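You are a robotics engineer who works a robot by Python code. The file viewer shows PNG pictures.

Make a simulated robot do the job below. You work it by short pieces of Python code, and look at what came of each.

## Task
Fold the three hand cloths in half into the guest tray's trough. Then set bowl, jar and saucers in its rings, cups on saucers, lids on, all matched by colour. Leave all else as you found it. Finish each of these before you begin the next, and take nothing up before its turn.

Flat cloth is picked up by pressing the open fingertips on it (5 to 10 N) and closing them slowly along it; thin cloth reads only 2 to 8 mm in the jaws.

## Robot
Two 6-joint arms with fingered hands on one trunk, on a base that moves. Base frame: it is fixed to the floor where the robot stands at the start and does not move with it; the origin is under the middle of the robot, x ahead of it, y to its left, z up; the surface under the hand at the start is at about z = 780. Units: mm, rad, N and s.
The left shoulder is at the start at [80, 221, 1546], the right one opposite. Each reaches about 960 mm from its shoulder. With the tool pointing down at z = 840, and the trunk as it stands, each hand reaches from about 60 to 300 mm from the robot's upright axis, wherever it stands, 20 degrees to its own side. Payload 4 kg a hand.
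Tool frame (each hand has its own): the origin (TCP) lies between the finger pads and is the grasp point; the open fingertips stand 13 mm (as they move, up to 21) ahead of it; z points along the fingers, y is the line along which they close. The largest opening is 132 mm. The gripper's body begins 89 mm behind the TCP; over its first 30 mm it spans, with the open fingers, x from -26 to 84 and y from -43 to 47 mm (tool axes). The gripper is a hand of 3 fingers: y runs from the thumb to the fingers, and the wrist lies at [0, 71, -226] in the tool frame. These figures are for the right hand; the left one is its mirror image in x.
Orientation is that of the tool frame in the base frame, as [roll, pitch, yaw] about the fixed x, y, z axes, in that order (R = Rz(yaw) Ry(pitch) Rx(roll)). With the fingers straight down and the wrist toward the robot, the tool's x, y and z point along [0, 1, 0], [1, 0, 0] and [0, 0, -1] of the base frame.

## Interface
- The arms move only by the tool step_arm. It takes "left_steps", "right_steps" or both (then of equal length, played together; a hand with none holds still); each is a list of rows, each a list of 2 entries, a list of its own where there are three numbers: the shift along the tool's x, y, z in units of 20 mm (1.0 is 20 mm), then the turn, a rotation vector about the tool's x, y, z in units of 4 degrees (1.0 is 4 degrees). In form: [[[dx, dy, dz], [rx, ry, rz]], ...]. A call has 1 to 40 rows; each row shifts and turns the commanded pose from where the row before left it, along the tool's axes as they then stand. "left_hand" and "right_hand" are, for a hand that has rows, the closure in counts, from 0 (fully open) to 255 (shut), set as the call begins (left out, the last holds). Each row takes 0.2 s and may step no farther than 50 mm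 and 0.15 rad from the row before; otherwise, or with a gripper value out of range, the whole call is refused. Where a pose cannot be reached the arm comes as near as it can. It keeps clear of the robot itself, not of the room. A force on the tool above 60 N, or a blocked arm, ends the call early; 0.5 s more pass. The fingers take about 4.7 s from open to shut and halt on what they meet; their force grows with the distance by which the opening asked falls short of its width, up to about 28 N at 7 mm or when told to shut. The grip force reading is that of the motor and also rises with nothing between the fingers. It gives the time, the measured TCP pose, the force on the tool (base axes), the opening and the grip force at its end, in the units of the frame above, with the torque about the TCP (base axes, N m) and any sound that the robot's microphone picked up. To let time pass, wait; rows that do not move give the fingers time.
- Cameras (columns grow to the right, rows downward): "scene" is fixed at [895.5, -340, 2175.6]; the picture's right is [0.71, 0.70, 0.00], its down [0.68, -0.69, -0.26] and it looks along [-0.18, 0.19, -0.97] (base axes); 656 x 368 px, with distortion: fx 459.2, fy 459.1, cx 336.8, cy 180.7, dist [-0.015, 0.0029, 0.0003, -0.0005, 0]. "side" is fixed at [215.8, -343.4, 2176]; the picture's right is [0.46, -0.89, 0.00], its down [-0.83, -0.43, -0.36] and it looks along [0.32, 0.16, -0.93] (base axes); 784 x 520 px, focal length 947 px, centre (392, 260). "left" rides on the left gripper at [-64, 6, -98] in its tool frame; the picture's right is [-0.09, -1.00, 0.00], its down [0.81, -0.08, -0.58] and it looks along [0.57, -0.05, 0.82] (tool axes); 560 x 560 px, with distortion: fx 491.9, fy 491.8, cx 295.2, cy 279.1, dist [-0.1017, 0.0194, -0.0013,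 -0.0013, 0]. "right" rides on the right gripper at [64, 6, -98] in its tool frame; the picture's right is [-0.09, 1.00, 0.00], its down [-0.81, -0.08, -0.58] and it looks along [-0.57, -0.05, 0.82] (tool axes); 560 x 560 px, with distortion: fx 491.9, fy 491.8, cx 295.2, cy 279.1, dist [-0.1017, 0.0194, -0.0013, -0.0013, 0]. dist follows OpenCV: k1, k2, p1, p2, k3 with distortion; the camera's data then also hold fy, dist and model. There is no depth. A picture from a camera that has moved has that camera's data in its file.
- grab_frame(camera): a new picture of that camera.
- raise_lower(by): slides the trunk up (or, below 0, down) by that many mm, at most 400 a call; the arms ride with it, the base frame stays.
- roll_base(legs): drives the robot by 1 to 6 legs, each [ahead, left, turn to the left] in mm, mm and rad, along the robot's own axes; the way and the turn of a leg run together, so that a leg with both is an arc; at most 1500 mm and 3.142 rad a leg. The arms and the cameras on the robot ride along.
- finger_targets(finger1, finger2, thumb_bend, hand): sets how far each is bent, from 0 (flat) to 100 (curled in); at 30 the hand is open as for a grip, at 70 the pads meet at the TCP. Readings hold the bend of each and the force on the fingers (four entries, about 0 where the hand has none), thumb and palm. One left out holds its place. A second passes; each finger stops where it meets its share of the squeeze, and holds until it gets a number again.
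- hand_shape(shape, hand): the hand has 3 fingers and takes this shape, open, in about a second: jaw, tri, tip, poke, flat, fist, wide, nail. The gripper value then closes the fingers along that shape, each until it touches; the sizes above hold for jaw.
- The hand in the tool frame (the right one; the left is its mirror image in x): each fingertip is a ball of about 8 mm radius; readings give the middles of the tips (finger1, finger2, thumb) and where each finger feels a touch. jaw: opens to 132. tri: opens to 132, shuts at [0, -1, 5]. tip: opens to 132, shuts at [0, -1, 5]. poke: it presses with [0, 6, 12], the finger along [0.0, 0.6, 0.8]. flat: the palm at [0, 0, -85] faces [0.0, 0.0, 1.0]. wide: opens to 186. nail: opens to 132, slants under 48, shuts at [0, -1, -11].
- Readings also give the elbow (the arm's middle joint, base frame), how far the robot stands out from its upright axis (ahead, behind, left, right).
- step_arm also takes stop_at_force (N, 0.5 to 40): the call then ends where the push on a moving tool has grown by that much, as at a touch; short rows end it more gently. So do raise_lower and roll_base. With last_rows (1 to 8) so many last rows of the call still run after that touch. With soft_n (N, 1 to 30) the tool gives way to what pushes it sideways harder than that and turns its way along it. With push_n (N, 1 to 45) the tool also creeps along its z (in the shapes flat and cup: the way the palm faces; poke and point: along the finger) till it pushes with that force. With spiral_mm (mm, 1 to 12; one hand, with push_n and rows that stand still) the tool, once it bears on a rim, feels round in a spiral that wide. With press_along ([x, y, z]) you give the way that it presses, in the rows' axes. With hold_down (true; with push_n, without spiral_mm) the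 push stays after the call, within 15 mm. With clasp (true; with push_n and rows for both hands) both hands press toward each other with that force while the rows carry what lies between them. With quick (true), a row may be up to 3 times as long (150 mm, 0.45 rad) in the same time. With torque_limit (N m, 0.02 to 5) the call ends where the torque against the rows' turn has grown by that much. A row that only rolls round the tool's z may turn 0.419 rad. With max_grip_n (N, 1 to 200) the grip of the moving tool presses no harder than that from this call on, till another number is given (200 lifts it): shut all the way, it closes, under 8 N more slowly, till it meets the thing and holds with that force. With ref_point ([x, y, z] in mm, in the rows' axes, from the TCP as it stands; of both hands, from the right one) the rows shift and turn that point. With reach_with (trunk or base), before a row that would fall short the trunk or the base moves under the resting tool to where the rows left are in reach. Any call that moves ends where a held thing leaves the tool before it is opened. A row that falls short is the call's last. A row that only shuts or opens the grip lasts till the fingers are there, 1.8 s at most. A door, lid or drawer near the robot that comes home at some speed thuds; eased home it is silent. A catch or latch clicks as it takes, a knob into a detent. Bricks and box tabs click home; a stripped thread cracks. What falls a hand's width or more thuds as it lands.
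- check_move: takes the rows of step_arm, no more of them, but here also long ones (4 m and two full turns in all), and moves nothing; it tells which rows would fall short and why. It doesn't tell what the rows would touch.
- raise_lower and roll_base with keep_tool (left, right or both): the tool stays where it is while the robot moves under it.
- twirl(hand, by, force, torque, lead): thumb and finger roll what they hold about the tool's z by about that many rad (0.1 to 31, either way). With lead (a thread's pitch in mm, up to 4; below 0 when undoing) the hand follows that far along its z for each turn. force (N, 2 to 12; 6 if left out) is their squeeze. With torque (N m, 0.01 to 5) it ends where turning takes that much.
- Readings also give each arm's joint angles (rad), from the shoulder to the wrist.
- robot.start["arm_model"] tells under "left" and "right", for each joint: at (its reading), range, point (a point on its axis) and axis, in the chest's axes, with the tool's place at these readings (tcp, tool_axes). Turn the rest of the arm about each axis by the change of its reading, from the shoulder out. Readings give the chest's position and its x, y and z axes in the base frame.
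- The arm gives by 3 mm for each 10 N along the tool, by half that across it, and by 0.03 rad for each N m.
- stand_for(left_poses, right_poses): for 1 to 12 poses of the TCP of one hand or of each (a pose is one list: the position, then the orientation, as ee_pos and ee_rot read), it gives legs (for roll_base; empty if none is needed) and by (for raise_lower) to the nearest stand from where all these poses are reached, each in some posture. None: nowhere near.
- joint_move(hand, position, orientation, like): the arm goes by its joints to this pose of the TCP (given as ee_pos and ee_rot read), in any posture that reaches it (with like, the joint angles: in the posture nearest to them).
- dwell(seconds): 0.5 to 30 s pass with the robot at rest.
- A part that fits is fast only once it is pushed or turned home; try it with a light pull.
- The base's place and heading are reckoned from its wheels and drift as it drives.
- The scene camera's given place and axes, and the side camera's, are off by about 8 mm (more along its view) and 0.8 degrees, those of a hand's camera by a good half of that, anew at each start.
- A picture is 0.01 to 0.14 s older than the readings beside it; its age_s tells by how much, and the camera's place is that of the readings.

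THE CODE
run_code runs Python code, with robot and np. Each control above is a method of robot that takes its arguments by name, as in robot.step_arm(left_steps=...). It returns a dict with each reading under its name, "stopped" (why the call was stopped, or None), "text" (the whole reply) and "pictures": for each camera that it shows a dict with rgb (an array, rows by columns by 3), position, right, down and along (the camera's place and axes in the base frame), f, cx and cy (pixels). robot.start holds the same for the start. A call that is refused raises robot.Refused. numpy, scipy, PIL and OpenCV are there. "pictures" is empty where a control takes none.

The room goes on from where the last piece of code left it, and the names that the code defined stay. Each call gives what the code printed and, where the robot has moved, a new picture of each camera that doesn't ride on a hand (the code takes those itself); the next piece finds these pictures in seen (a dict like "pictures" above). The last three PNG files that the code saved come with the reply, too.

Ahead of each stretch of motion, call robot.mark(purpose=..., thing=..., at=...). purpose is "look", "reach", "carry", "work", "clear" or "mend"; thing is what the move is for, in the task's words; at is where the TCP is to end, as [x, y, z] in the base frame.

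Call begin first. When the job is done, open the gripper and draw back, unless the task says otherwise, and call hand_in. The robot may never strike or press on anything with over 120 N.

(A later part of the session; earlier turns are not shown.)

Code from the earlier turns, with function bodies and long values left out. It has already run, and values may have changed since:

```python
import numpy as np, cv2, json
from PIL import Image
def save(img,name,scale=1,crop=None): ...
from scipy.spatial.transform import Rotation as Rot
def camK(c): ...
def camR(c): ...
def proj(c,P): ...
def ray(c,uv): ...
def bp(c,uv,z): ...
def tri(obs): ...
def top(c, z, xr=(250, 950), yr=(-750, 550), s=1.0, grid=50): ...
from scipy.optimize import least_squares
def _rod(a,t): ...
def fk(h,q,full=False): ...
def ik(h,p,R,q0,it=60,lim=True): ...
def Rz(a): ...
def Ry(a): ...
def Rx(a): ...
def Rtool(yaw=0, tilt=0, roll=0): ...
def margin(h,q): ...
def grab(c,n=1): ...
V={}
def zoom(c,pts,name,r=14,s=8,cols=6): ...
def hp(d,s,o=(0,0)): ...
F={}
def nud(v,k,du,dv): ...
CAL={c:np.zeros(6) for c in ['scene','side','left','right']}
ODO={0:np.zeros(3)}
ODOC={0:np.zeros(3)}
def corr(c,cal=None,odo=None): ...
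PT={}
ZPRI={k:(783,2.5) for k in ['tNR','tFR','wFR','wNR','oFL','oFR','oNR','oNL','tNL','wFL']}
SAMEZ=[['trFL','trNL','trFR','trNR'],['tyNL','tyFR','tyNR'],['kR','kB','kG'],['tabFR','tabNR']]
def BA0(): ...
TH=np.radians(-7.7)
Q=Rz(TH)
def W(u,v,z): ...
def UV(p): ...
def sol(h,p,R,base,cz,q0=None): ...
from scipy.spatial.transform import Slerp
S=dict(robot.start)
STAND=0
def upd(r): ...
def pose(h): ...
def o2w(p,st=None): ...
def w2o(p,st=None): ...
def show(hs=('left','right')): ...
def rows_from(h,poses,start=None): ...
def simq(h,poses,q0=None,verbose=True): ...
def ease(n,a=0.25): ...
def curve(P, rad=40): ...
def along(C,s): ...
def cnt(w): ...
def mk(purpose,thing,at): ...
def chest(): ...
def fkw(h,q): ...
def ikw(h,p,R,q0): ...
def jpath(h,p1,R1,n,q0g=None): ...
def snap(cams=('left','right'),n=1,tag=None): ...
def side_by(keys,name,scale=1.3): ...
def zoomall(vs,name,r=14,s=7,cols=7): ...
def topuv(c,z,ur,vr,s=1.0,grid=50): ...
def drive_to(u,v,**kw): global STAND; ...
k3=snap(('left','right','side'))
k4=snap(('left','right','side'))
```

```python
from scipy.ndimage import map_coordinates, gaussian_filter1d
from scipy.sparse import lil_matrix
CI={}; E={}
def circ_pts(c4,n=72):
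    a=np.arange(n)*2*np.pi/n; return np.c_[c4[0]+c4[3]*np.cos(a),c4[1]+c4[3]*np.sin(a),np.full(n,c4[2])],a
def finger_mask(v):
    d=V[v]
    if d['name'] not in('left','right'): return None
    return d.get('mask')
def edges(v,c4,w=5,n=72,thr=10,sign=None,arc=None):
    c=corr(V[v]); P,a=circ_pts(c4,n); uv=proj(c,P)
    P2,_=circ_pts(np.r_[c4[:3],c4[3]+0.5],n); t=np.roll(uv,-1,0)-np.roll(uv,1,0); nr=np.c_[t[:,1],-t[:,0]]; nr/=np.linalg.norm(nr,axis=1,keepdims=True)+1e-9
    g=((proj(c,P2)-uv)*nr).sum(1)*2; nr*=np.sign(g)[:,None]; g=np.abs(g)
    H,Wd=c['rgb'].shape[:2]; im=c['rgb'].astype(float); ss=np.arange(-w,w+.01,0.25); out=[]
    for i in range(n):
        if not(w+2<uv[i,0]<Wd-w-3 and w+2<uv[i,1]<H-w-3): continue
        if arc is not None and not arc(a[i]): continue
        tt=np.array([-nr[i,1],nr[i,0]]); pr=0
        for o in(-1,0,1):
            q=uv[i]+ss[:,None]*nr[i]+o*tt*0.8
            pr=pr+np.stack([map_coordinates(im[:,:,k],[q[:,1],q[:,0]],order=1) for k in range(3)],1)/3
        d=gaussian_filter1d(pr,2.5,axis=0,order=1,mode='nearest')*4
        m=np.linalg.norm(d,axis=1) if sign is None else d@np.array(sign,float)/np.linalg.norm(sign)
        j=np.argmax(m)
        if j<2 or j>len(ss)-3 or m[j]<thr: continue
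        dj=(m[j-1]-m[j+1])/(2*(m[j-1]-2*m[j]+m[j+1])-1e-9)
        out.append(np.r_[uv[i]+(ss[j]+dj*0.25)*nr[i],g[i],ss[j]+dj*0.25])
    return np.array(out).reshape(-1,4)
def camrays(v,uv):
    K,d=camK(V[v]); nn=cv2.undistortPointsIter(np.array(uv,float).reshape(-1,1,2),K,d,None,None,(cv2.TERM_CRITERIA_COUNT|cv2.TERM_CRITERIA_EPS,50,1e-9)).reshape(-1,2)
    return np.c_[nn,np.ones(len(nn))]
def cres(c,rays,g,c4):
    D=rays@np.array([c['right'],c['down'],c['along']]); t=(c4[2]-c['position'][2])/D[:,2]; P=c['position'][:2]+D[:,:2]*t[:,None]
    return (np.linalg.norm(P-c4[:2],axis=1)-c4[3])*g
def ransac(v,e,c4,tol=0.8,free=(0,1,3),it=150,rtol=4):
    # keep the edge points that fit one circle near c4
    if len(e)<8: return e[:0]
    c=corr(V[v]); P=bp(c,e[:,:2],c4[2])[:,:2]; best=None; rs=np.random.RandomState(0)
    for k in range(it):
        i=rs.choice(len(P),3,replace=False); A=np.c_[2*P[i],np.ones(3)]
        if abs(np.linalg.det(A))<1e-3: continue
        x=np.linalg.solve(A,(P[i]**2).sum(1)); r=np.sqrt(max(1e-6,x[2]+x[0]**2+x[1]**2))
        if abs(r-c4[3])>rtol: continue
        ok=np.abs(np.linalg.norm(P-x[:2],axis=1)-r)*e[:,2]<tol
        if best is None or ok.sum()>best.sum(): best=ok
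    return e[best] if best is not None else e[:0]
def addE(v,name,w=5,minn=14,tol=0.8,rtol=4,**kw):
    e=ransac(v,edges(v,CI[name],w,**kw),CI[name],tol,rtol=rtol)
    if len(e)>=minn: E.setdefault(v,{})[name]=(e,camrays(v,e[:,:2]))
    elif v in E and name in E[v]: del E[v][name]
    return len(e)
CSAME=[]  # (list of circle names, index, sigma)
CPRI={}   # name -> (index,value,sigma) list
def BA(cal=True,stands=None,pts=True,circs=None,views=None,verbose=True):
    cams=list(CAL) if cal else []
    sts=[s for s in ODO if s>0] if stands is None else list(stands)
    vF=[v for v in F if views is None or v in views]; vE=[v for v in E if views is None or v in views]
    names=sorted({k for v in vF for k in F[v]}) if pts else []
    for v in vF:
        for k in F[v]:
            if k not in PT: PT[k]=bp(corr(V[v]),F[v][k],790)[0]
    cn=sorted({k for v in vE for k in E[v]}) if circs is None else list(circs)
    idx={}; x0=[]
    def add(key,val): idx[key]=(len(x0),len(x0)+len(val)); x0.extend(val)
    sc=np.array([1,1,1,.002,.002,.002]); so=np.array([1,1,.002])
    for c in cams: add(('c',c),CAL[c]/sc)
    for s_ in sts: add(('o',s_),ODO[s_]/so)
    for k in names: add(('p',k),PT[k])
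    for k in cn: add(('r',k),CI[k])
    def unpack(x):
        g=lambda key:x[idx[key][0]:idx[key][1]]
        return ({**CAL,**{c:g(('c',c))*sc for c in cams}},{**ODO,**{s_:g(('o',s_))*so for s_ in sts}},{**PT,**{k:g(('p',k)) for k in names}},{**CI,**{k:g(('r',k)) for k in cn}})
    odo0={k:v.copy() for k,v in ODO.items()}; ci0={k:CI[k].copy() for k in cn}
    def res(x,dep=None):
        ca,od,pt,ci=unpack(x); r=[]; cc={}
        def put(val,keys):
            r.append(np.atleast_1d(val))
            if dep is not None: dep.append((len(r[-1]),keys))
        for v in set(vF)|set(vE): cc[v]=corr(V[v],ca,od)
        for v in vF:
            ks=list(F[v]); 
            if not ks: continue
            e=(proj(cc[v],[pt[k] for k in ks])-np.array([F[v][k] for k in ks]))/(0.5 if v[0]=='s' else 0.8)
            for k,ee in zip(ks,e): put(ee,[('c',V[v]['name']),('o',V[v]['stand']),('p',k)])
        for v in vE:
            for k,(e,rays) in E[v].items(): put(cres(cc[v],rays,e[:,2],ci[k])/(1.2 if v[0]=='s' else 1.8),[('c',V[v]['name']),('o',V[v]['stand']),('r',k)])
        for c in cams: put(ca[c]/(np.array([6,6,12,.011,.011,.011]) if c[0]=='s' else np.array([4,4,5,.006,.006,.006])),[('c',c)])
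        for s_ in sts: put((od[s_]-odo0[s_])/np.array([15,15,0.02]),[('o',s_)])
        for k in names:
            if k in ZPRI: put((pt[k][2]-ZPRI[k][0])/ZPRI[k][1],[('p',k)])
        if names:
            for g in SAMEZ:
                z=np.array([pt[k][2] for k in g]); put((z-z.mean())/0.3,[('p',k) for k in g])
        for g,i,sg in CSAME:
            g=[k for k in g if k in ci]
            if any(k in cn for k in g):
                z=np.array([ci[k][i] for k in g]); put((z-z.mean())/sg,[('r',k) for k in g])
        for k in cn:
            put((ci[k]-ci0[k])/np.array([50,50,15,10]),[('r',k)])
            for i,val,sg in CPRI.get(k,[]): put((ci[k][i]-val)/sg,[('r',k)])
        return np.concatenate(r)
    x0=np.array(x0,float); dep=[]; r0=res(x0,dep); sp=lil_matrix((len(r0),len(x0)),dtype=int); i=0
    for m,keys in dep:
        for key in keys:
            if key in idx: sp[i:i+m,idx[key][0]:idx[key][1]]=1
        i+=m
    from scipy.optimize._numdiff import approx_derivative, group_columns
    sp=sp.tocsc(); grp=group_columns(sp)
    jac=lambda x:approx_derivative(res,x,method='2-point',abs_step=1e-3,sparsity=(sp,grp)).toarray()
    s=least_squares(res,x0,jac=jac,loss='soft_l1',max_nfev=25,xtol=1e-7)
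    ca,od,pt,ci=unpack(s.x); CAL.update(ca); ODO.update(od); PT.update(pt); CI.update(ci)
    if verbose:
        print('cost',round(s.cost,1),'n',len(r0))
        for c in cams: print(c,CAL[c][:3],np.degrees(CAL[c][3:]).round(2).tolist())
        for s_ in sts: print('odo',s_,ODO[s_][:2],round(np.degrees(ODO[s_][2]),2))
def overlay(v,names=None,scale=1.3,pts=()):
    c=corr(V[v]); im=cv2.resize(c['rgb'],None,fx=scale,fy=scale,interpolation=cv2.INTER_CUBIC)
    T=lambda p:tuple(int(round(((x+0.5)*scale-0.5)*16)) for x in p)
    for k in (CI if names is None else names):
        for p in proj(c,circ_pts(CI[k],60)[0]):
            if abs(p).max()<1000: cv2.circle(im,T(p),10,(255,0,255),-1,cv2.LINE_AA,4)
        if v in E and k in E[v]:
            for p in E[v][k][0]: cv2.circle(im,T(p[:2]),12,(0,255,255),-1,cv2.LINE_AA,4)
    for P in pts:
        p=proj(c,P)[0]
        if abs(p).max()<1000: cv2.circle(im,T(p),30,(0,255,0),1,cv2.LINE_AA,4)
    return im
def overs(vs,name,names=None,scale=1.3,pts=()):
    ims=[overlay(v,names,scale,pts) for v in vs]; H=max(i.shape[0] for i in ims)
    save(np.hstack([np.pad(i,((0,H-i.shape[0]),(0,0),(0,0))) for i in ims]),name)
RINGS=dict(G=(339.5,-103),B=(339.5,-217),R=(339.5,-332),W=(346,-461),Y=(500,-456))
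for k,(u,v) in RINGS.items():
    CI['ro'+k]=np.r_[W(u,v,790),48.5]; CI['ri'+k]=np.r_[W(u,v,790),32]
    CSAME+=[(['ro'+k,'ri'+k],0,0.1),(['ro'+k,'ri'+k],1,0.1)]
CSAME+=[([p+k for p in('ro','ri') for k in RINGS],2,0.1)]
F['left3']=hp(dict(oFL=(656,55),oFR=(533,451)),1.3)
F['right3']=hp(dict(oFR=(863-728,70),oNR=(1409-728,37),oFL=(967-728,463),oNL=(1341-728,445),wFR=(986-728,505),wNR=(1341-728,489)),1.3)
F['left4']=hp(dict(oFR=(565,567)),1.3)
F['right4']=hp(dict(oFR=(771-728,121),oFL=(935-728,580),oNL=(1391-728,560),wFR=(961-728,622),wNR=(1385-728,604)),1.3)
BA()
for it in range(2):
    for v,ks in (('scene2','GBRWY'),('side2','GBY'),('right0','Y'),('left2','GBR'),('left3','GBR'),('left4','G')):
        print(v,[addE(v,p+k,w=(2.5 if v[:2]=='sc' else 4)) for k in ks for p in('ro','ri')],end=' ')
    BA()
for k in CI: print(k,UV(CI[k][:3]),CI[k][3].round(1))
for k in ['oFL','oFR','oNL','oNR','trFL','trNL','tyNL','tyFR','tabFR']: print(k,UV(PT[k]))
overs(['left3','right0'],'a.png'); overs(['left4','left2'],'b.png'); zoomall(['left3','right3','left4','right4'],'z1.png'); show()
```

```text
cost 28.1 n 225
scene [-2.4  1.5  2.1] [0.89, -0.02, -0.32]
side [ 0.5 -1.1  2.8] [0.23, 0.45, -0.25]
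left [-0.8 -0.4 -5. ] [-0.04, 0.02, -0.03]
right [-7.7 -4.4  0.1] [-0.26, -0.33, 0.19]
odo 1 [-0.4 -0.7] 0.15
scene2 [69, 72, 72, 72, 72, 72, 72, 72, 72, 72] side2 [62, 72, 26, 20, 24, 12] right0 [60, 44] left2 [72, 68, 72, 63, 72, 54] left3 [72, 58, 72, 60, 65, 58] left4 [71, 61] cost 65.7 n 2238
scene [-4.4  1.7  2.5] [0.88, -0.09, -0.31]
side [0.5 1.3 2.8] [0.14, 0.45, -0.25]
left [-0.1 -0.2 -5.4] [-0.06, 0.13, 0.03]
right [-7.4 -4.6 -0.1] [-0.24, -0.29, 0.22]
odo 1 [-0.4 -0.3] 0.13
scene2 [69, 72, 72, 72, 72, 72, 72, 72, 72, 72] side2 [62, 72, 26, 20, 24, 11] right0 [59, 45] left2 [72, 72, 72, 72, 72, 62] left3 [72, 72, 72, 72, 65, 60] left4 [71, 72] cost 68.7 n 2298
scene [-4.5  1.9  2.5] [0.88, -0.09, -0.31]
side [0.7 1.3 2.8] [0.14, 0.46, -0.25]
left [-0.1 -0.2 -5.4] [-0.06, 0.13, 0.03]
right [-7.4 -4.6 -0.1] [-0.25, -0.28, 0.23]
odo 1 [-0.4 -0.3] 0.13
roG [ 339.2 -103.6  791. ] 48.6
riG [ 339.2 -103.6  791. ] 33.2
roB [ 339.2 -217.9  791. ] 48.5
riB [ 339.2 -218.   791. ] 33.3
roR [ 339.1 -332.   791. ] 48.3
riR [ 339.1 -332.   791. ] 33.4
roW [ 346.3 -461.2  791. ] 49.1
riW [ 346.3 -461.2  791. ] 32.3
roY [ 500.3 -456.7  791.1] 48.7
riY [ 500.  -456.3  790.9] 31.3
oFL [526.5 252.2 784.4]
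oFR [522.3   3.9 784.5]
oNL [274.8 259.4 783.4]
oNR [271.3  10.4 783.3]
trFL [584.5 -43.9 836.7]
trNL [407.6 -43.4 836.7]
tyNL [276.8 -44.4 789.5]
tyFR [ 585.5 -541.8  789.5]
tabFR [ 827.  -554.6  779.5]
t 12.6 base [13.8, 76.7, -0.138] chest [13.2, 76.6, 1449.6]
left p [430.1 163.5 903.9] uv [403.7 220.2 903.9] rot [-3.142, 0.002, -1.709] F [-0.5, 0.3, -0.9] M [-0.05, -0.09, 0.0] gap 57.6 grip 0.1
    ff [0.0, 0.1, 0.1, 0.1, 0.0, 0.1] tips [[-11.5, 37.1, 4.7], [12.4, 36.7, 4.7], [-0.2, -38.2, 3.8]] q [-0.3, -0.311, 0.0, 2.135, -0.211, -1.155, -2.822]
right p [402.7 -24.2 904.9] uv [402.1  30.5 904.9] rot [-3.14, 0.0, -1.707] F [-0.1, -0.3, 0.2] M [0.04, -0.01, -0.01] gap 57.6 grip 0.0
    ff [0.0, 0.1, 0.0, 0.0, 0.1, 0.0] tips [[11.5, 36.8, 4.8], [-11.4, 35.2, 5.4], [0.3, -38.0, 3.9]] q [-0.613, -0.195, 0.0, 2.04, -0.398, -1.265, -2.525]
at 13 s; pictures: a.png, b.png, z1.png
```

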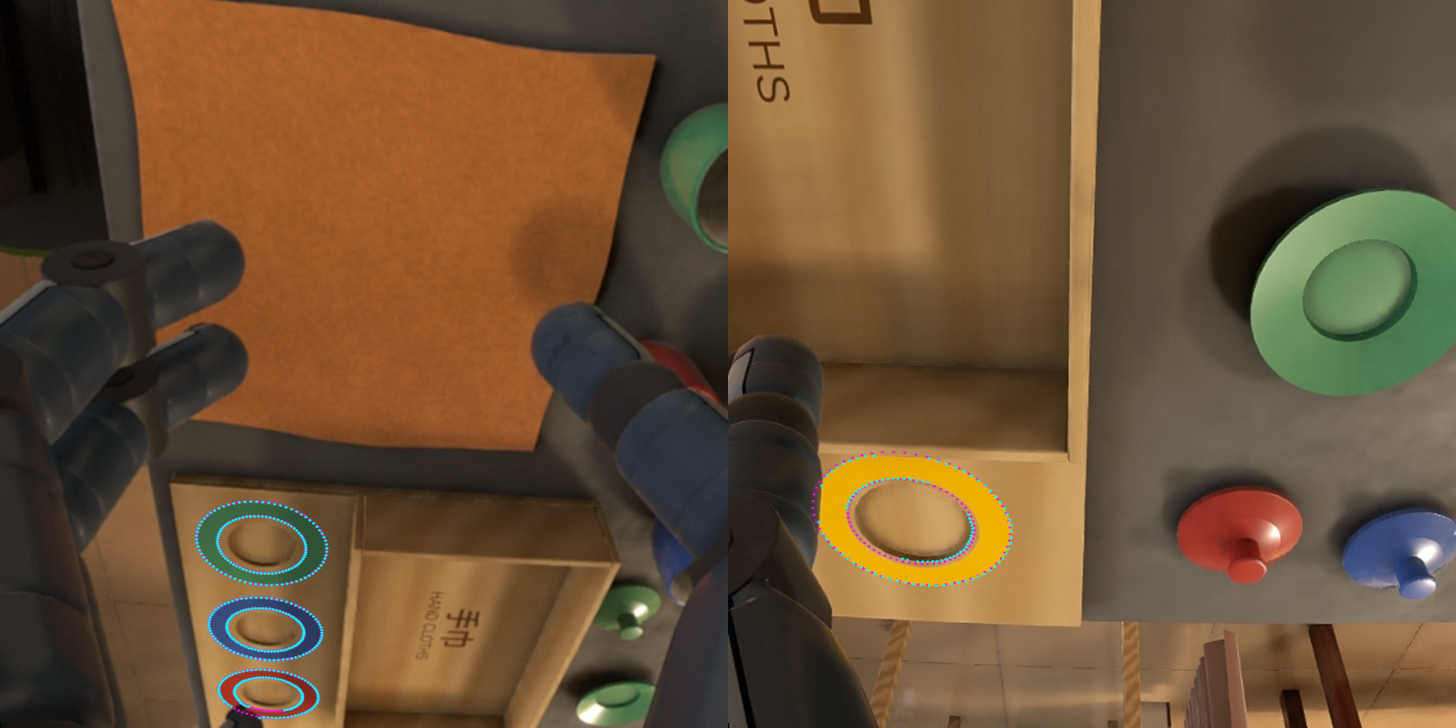

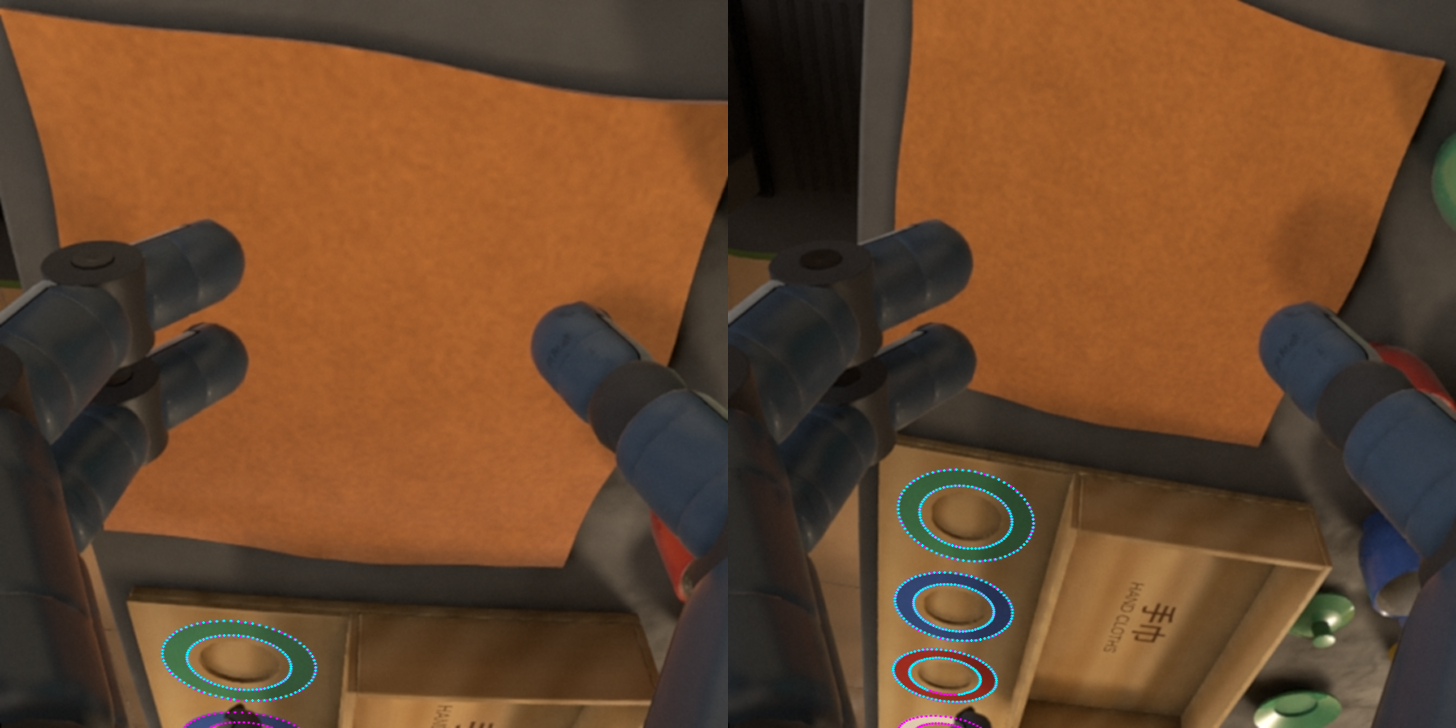

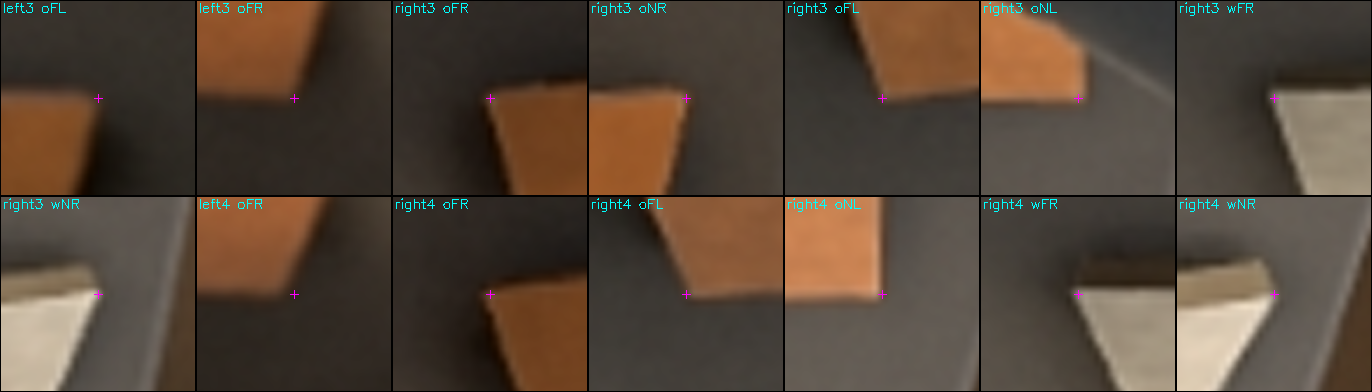

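```python
def TP(u,v,z,yaw=180,tilt=0,roll=0):
    # pose in the odometry frame from table axes; tilt>0: fingers point to +u; roll>0: fingers point to +v
    R=Rz(-ODO[STAND][2])@Q@Ry(-np.radians(tilt))@Rx(np.radians(roll))@Rtool(yaw)
    return w2o(W(u,v,z)),R
def seg(h,wps,n,rad=40,a=0.25,rs=None):
    # wps: list of (p,R); rounded polyline, orientation keyed to the waypoints
    p0,R0=pose(h); P=[p0]+[w[0] for w in wps]; Rs=[R0]+[w[1] for w in wps]
    s=ease(n,a) if a else (np.arange(n)+1)/n
    pts,L=along(curve(P,rad),s)
    d=np.r_[0,np.cumsum(np.linalg.norm(np.diff(np.array(P),axis=0),axis=1)+1e-6)]; d/=d[-1]
    sl=Slerp(d,Rot.from_matrix(np.array(Rs)))
    return [(pts[i],sl(min(1,s[i])).as_matrix()) for i in range(n)]
def go(PLs,chk=True,hold=0,**kw):
    a={}
    for h,pl in PLs.items():
        a[h+'_steps']=rows_from(h,pl)+[[[0,0,0],[0,0,0]]]*hold
    if chk:
        t=robot.check_move(**a)['text']
        if 'every row is in reach' not in t: print(t); raise RuntimeError('short')
    return upd(robot.step_arm(**a,**kw))
Z0=[[0,0,0],[0,0,0]]
mk('reach','orange hand cloth',W(400,221,797))
go({'left':seg('left',[TP(400,221,800)],9),'right':seg('right',[TP(397.5,31,800)],9)}); show()
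mk('work','orange hand cloth',W(400,221,795))
r=upd(robot.step_arm(left_steps=[Z0]*5,right_steps=[Z0]*5,push_n=7)); print(r['text']); 
k=snap(); side_by(k,'a.png')
```

```text
t 14.8 base [13.8, 76.7, -0.138] chest [13.4, 76.5, 1449.6]
left p [426.2 164.3 799.6] uv [399.7 220.5 799.6] rot [3.14, 0.002, -1.709] F [-0.7, 0.8, -0.8] M [-0.13, -0.12, -0.01] gap 57.6 grip 0.0
    ff [0.0, 0.0, 0.1, 0.1, 0.0, 0.0] tips [[-11.5, 37.1, 4.7], [12.4, 36.7, 4.7], [-0.2, -38.2, 3.8]] q [-0.304, -0.318, 0.0, 1.836, -0.26, -0.86, -2.735]
right p [398.6 -23.5 799.5] uv [397.9  30.6 799.5] rot [-3.14, 0.0, -1.707] F [-0.2, 0.1, 0.6] M [-0.01, -0.02, 0.01] gap 57.6 grip 0.1
    ff [0.0, 0.0, 0.0, 0.0, 0.1, 0.0] tips [[11.5, 36.8, 4.8], [-11.4, 35.2, 5.4], [0.3, -38.0, 3.9]] q [-0.621, -0.206, 0.0, 1.744, -0.464, -0.988, -2.374]
time_s: 16.5
left_ee_pos: [426.3, 164.6, 796.7]
left_ee_rot: [3.14, 0.002, -1.709]
left_wrist_force: [0.4, 1.4, 8.5]
left_mean force: [-0.17, 1.24, 5.77]
left_moment: [-0.02, 0.14, -0.01]
left_finger_gap: 57.7
left_gripper_force: 0.1
left_shape: jaw
left_bend: [53.0, 53.0, 52.0]
left_finger forces: [0.1, 0.0, 0.0, 0.1, 0.1, 0.0]
left_fingertips: [[-11.5, 37.1, 4.7], [12.4, 36.7, 4.7], [-0.2, -38.2, 3.8]]
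left_joint angles: [-0.302, -0.314, 0.0, 1.824, -0.26, -0.852, -2.735]
left_elbow: [49.0, 318.0, 1081.0]
right_ee_pos: [398.7, -23.8, 796.8]
right_ee_rot: [3.142, 0.0, -1.707]
right_wrist_force: [1.1, 0.0, 7.2]
right_mean force: [0.51, -0.36, 5.48]
right_moment: [-0.03, 0.17, -0.02]
right_finger_gap: 57.6
right_gripper_force: 0.0
right_shape: jaw
right_bend: [53.0, 53.0, 52.0]
right_finger forces: [0.1, 0.0, 0.1, 0.0, 0.0, 0.0]
right_fingertips: [[12.2, 37.1, 5.1], [-11.7, 36.6, 5.9], [0.3, -38.0, 3.9]]
right_joint angles: [-0.616, -0.202, 0.0, 1.731, -0.463, -0.981, -2.374]
right_elbow: [26.0, -171.0, 1075.0]
left joints allow a turn about the tool's z of: [0.175, -1.92]
right joints allow a turn about the tool's z of: [1.745, -0.349]
trunk travel left (down, up): [-702.0, 138.0]
robot x, y, heading: [13.8, 76.7, -0.138]
stands out: [470.0, 290.0, 310.0, 320.0]
chest position: [12.2, 76.6, 1449.7]
chest axes: [[0.9905, -0.1376, -0.0002], [0.1376, 0.9905, -0.0001], [0.0002, 0.0, 1.0]]
views ['left5', 'right5']
at 16 s; pictures: scene, side, a.png
```

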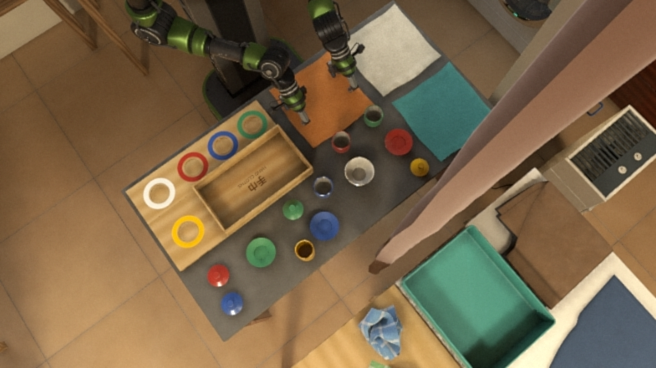

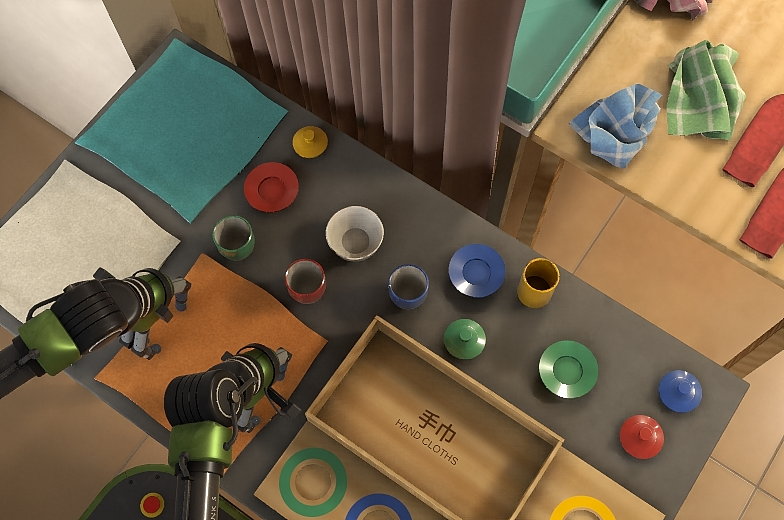

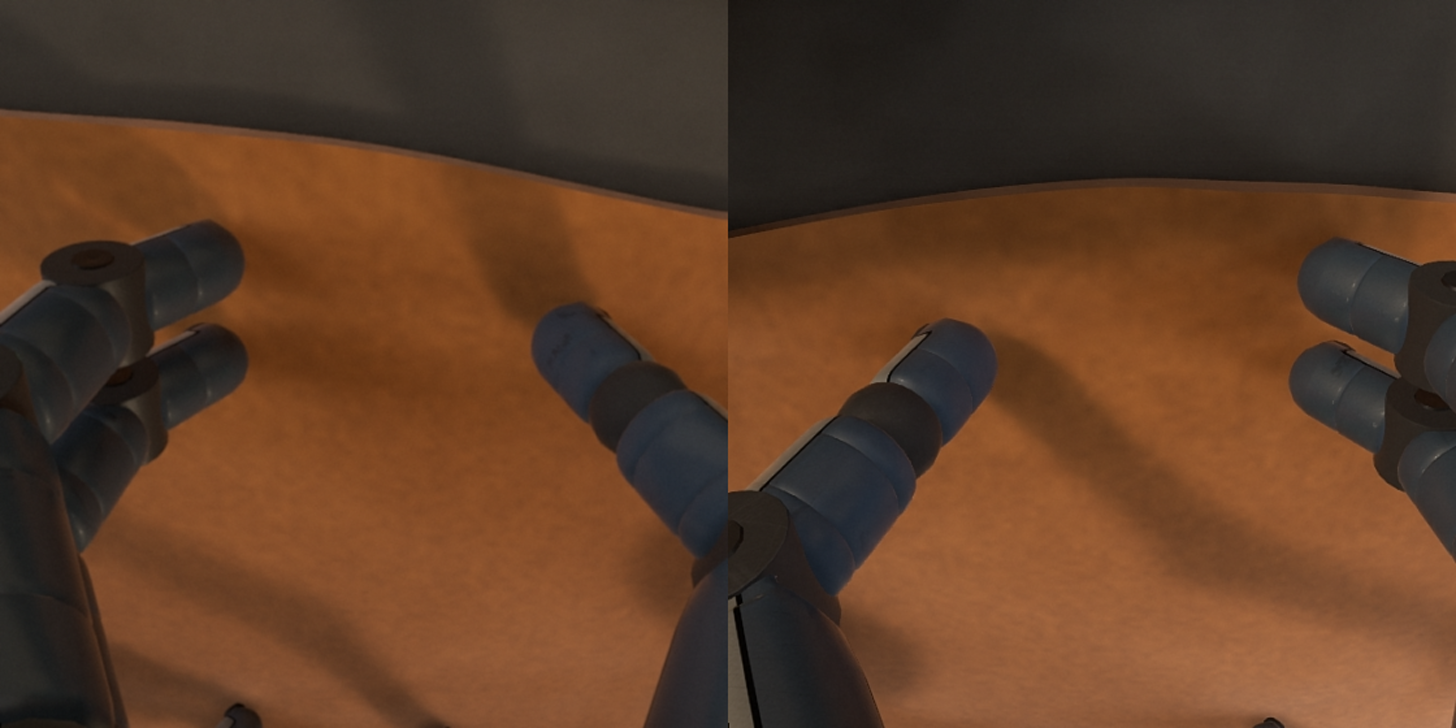

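```python
rows=[[[0,0,0],[-0.12,0,0]]]+[Z0]*13
r=upd(robot.step_arm(left_steps=rows,right_steps=rows,push_n=7,left_hand=255,right_hand=255)); show()
k=snap(('left','right','side','scene')); side_by(k[:2],'a.png')
save(topuv(corr(V[k[3]]),784,(230,600),(-60,330),2),'t_scene.png')
save(topuv(corr(V[k[2]]),784,(230,600),(-60,330),2),'t_side.png')
```

```text
t 19.9 base [13.7, 76.7, -0.138] chest [11.4, 76.5, 1449.8]
left p [425.4 164.5 793.5] uv [398.9 220.5 793.5] rot [3.135, -0.003, -1.709] F [-3.0, 0.8, 8.4] M [-0.02, -0.05, -0.02] gap 17.8 grip 28.2
    ff [0.1, 0.1, 0.0, 0.0, 0.1, 0.0] tips [[-12.3, 8.0, 2.1], [11.7, 6.8, 1.8], [0.2, -9.9, -0.4]] q [-0.295, -0.311, 0.0, 1.812, -0.246, -0.845, -2.744]
right p [398.  -23.1 795.2] uv [397.3  31.  795.2] rot [3.136, 0.004, -1.705] F [-1.6, -0.7, 8.1] M [0.06, 0.01, 0.03] gap 14.5 grip 27.6
    ff [0.1, 0.0, 0.1, 0.0, 0.0, 0.0] tips [[11.7, 16.1, 3.5], [-12.1, 14.3, 3.8], [-0.6, -2.4, -0.6]] q [-0.616, -0.201, 0.0, 1.724, -0.457, -0.977, -2.375]
views ['left6', 'right6', 'side6', 'scene6']
at 20 s; pictures: scene, side, a.png, t_scene.png, t_side.png
```

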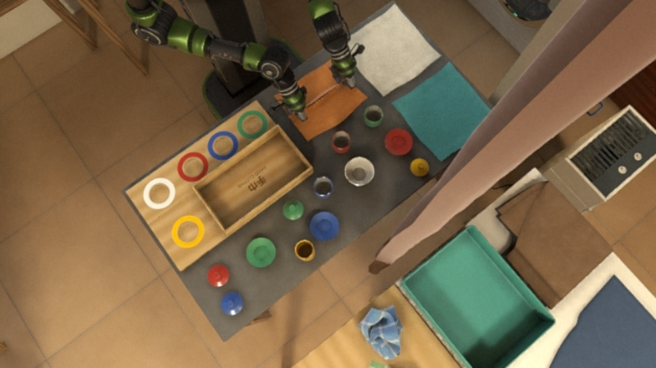

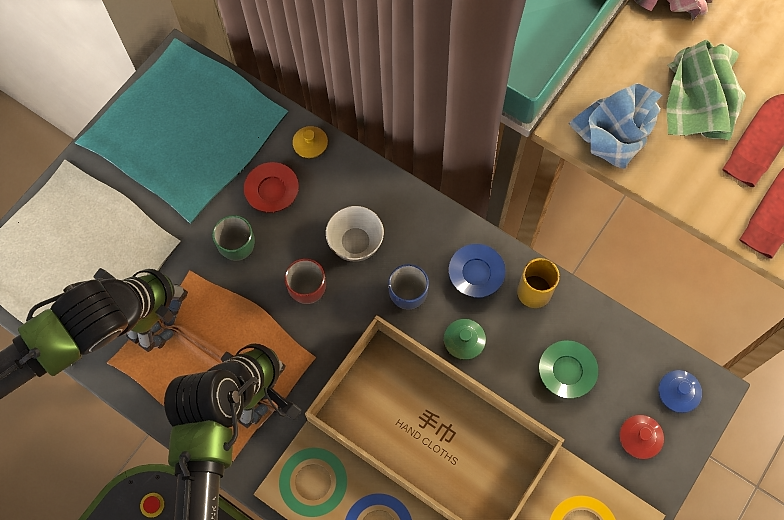

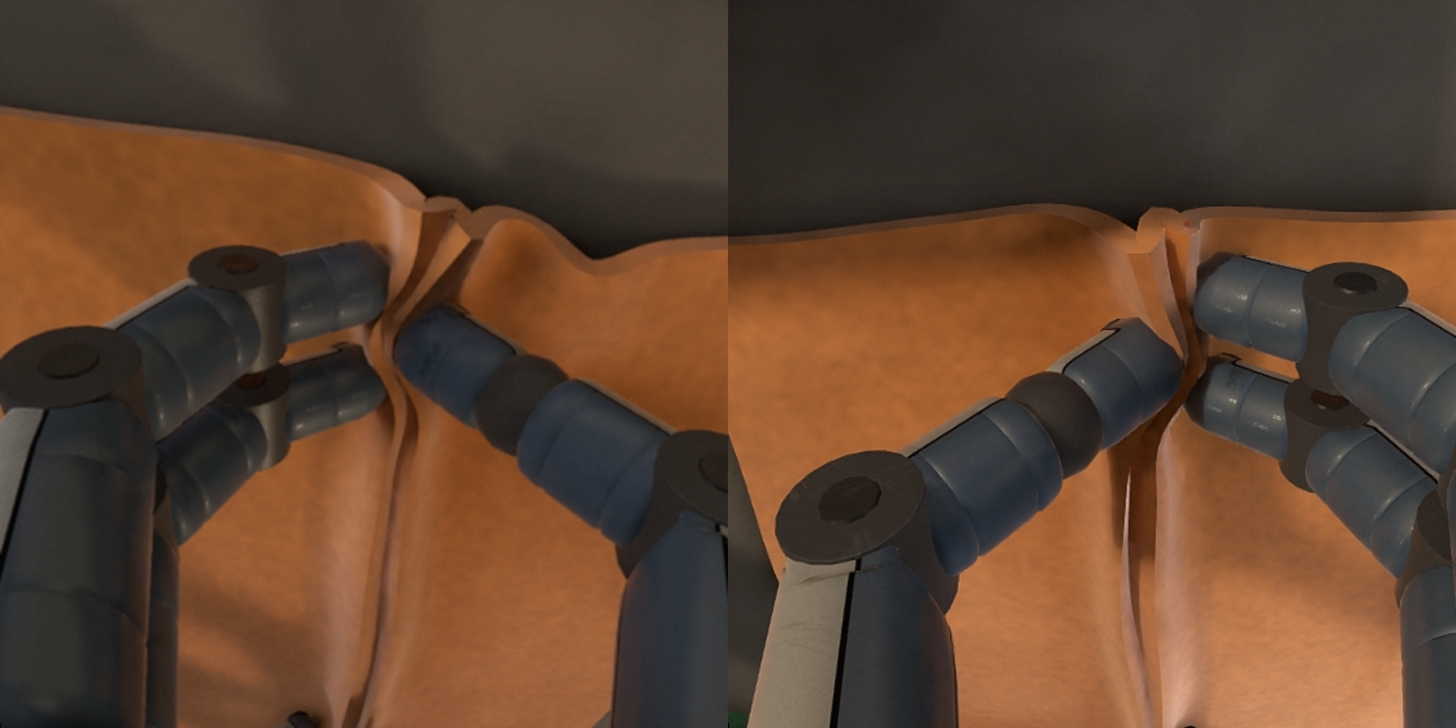

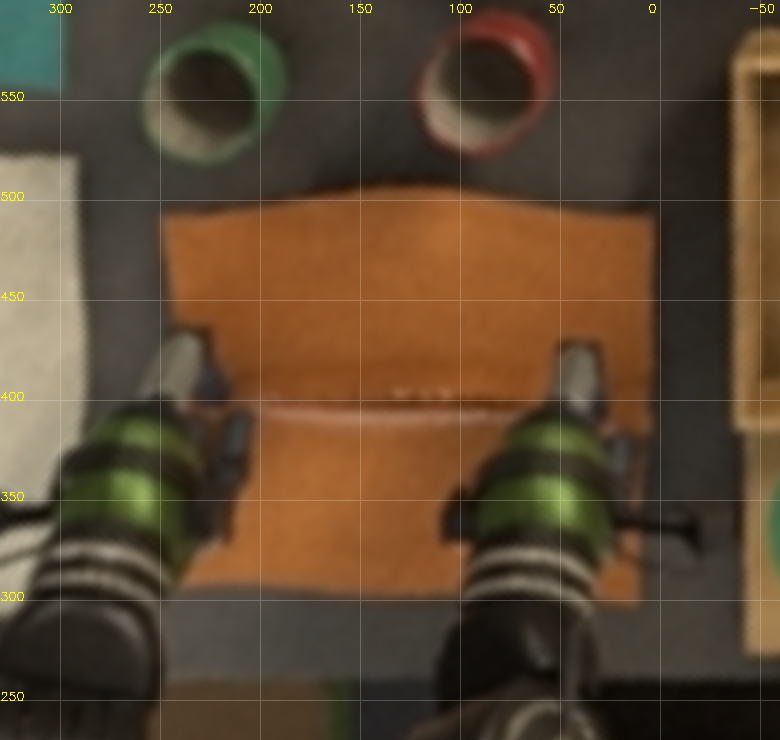

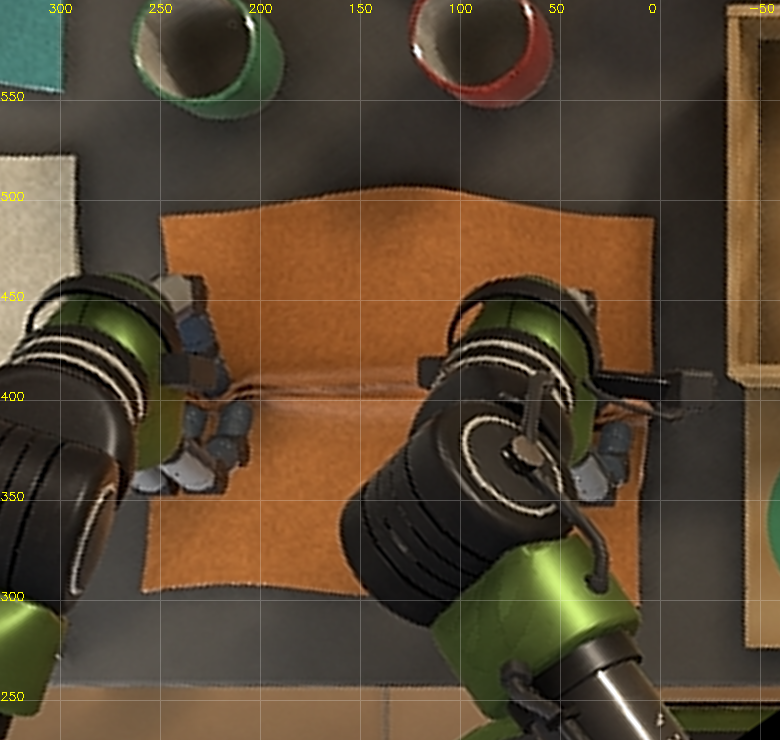

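```python
def toolcam(v):
    c=corr(V[v],odo={V[v]['stand']:np.zeros(3)}); h=c['name']; s_=V[v]['S']
    p=np.array(s_[h+'_ee_pos']); R=Rot.from_euler('xyz',s_[h+'_ee_rot']).as_matrix()
    d=dict(c); d['position']=R.T@(c['position']-p)
    for k in('right','down','along'): d[k]=R.T@c[k]
    return d
def bpx(c,uv,x):
    D=ray(c,uv)[0]; return c['position']+D*(x-c['position'][0])/D[0]
c=toolcam('right6')
for nm,uv,x in [('th tip',(1143,358),0),('th j3',(1052,415),3),('th j2cap',(852,493),10),('f tip',(1232,290),12),('f j3cap',(1355,283),21)]:
    print(nm,bpx(c,((uv[0]-728)/1.3,uv[1]/1.3),x))
c=toolcam('left6')
for nm,uv,x in [('th tip',(432,345),0),('th j3',(520,398),-3),('th j2cap',(712,465),-10),('f j3cap',(238,264),-21),('f j2cap',(68,360),-22)]:
    print(nm,bpx(c,(uv[0]/1.3,uv[1]/1.3),x))
c=toolcam('left5')
for nm,uv,x in [('th tip',(572,345),0),('th j3',(635,402),-3),('f j3cap',(93,260),-21)]:
    print(nm,bpx(c,(uv[0]/1.3,uv[1]/1.3),x))
mk('carry','orange hand cloth',W(385,221,955))
go({'left':seg('left',[TP(399,221,870),TP(385,221,955)],16,a=0.3),'right':seg('right',[TP(398,31,870),TP(385,31,955)],16,a=0.3)}); show()
k=snap(('left','right','side','scene')); side_by(k[:2],'a.png')
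save(V[k[3]]['rgb'],'b.png',6,(240,0,420,150))
```

```text
th tip [ 0.  -1.2  2.5]
th j3 [  3.  -16.5 -16.1]
th j2cap [ 10.  -40.4 -38.2]
f tip [12.  15.5  4.3]
f j3cap [ 21.   31.2 -12.4]
th tip [ 0.  -8.4  0.9]
th j3 [ -3.  -21.8 -17.9]
th j2cap [-10.  -44.  -39.4]
f j3cap [-21.   25.3 -12.9]
f j2cap [-22.   39.7 -42.2]
th tip [  0.  -37.2   4.8]
th j3 [ -3.  -42.4 -16.8]
f j3cap [-21.   47.  -15.4]
t 23.6 base [13.8, 76.7, -0.138] chest [13.3, 76.5, 1449.6]
left p [412.9 166.2 951.3] uv [386.3 220.5 951.3] rot [3.138, 0.0, -1.71] F [-0.2, 0.1, -1.3] M [-0.18, -0.03, -0.06] gap 13.7 grip 28.0
    ff [0.0, 0.1, 0.0, 0.0, 0.0, 0.1] tips [[-11.8, 7.5, 2.9], [11.7, 6.4, 2.7], [0.1, -11.2, 0.3]] q [-0.318, -0.326, 0.0, 2.288, -0.209, -1.299, -2.838]
right p [386.9 -21.  951.9] uv [386.   31.5 951.9] rot [-3.14, -0.003, -1.707] F [0.1, 0.8, -0.3] M [0.04, 0.01, -0.03] gap 13.4 grip 27.4
    ff [0.0, 0.0, 0.0, 0.0, 0.1, 0.0] tips [[11.7, 14.8, 3.3], [-12.1, 14.3, 3.8], [0.5, -3.3, -1.5]] q [-0.649, -0.197, 0.0, 2.183, -0.407, -1.41, -2.55]
views ['left7', 'right7', 'side7', 'scene7']
at 25 s; pictures: scene, side, a.png, b.png
```

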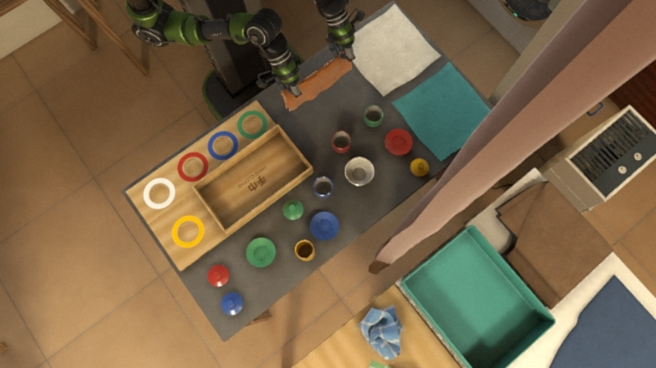

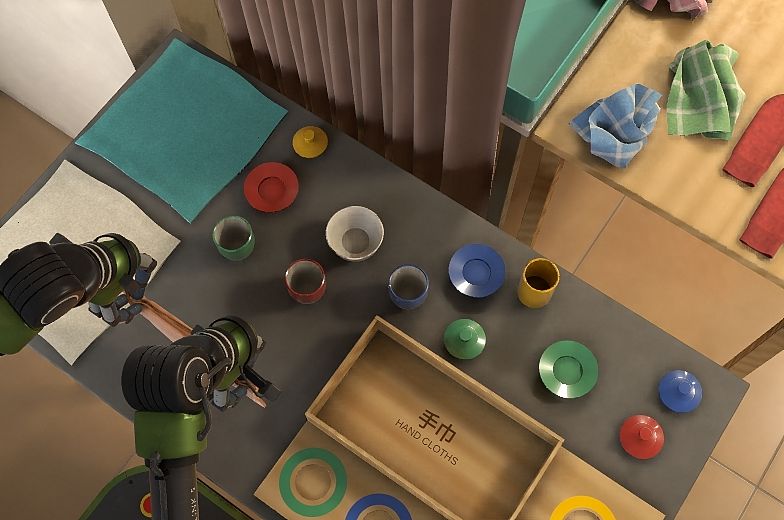

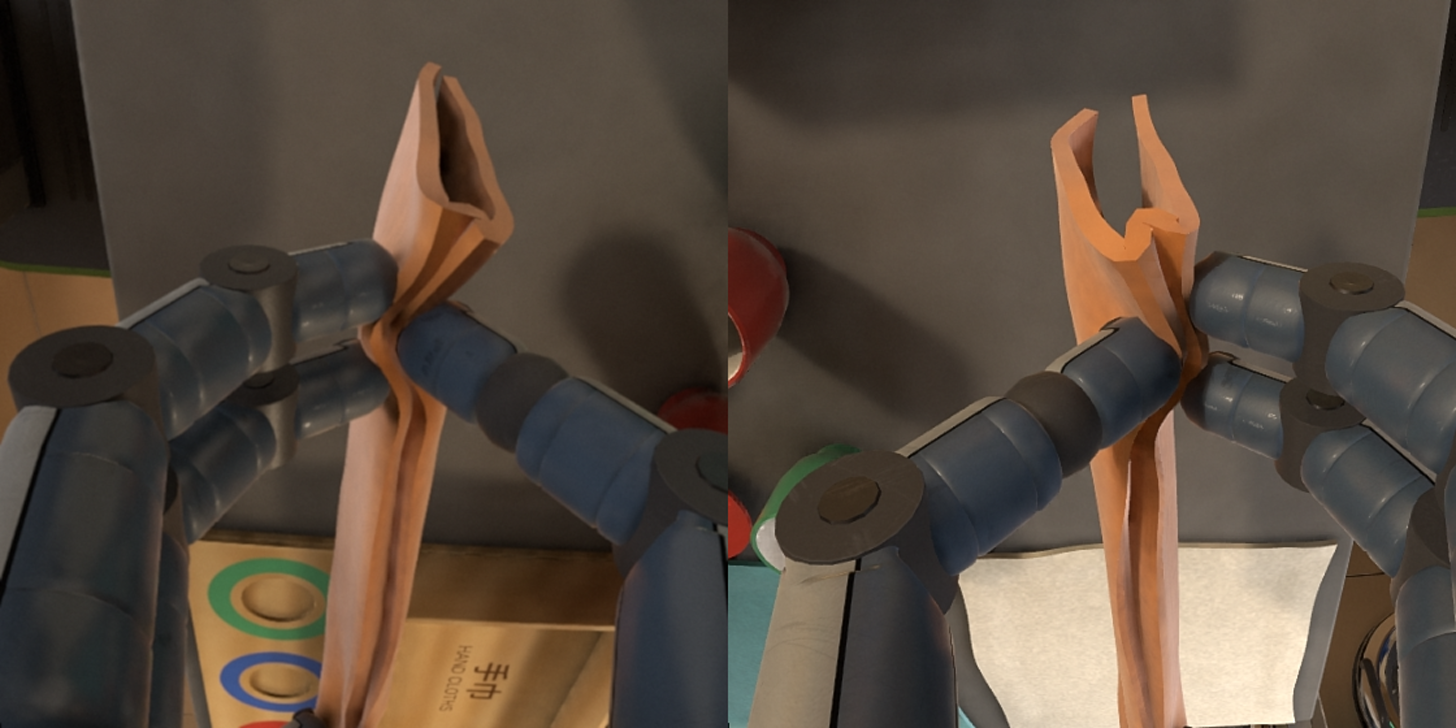

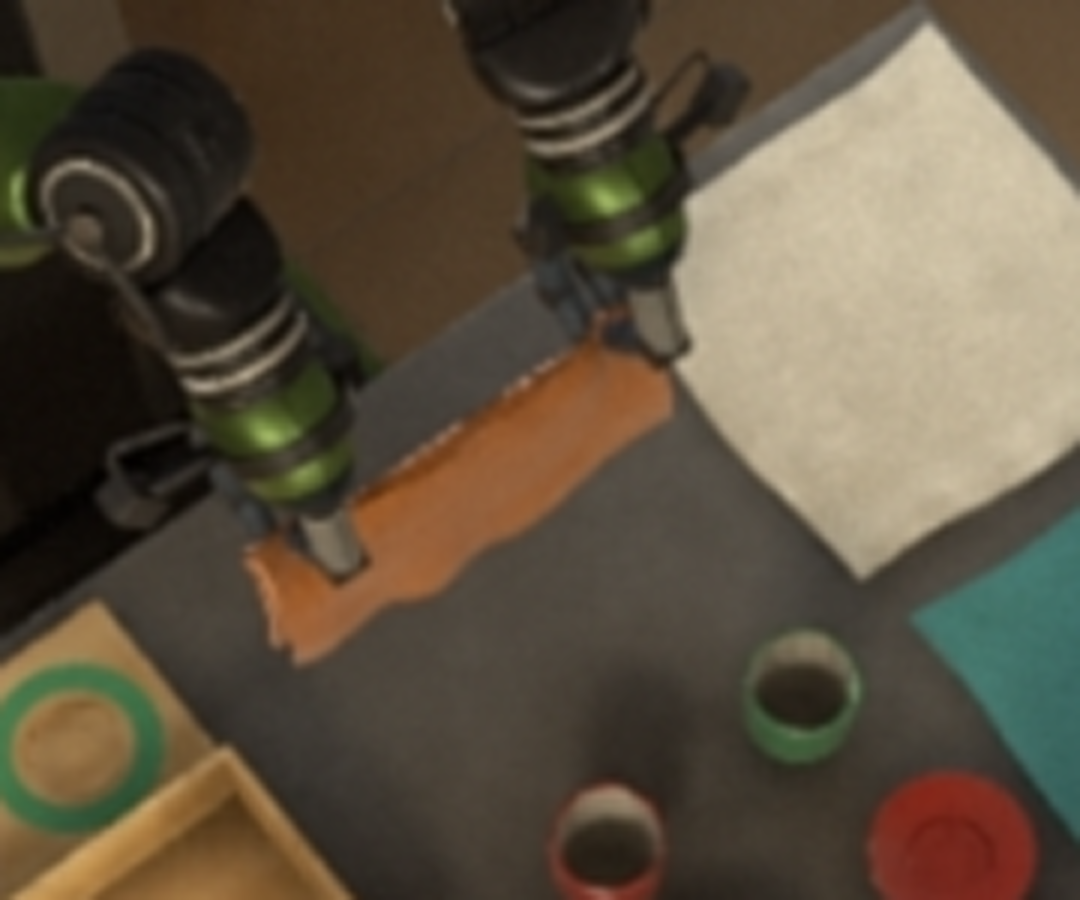

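```python
p,e=tri([(corr(V['right7']),np.array([(1088-728)/1.3,112/1.3])),(corr(V['scene7']),np.array([240+297/6-.4,663/6-.4]))]); print(UV(p),e)
p,e=tri([(corr(V['right7']),np.array([(1140-728)/1.3,97/1.3])),(corr(V['scene7']),np.array([240+274/6-.4,648/6-.4]))]); print(UV(p),e)
p,e=tri([(corr(V['left7']),np.array([450/1.3,78/1.3])),(corr(V['scene7']),np.array([240+673/6-.4,415/6-.4]))]); print(UV(p),e)
mk('carry','orange hand cloth',W(385,-14,951))
drive_to(0,-160); show()
k=snap(('left','right','side','scene'))
for v,ks in ((k[0],'GBRW'),(k[1],'GB')):
    print(v,[addE(v,p+c,w=8) for c in ks for p in('ro','ri')])
overs(k[:2],'a.png')
```

```text
[397.9   9.1 850.3] [array([-0. , -0.1]), array([ 0., -0.])]
[382.1   6.2 846.4] [array([-0.4, -2.1]), array([ 0.2, -0.2])]
[403.5 251.1 843.6] [array([ 2.7, -2.2]), array([-0.4, -0.1])]
leg [  -2.7 -237.5] 0.0
t 27.2 base [-23.9, -160.1, -0.137] chest [-22.0, -154.3, 1449.6]
left p [377.2 -66.6 950.6] uv [382.6 -15.  950.6] rot [3.136, -0.002, -1.712] F [-0.7, -0.8, -0.5] M [-0.04, -0.09, -0.01] gap 13.7 grip 28.1
    ff [0.0, 0.0, 0.0, 0.0, 0.1, 0.1] tips [[-11.8, 7.5, 2.9], [11.7, 6.4, 2.7], [0.1, -11.2, 0.3]] q [-0.318, -0.326, 0.0, 2.288, -0.209, -1.299, -2.838]
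right p [ 350.7 -254.   952.2] uv [ 381.9 -204.2  952.2] rot [3.142, -0.007, -1.709] F [0.3, 1.3, -0.2] M [0.0, 0.02, -0.02] gap 13.4 grip 27.7
    ff [0.1, 0.1, 0.1, 0.0, 0.1, 0.0] tips [[11.7, 14.8, 3.3], [-12.1, 14.3, 3.8], [0.5, -3.3, -1.5]] q [-0.648, -0.197, 0.0, 2.185, -0.407, -1.41, -2.552]
views ['left8', 'right8', 'side8', 'scene8']
left8 [27, 13, 22, 19, 50, 39, 39, 33]
right8 [11, 8, 46, 53]
at 28 s; pictures: scene, side, a.png
```

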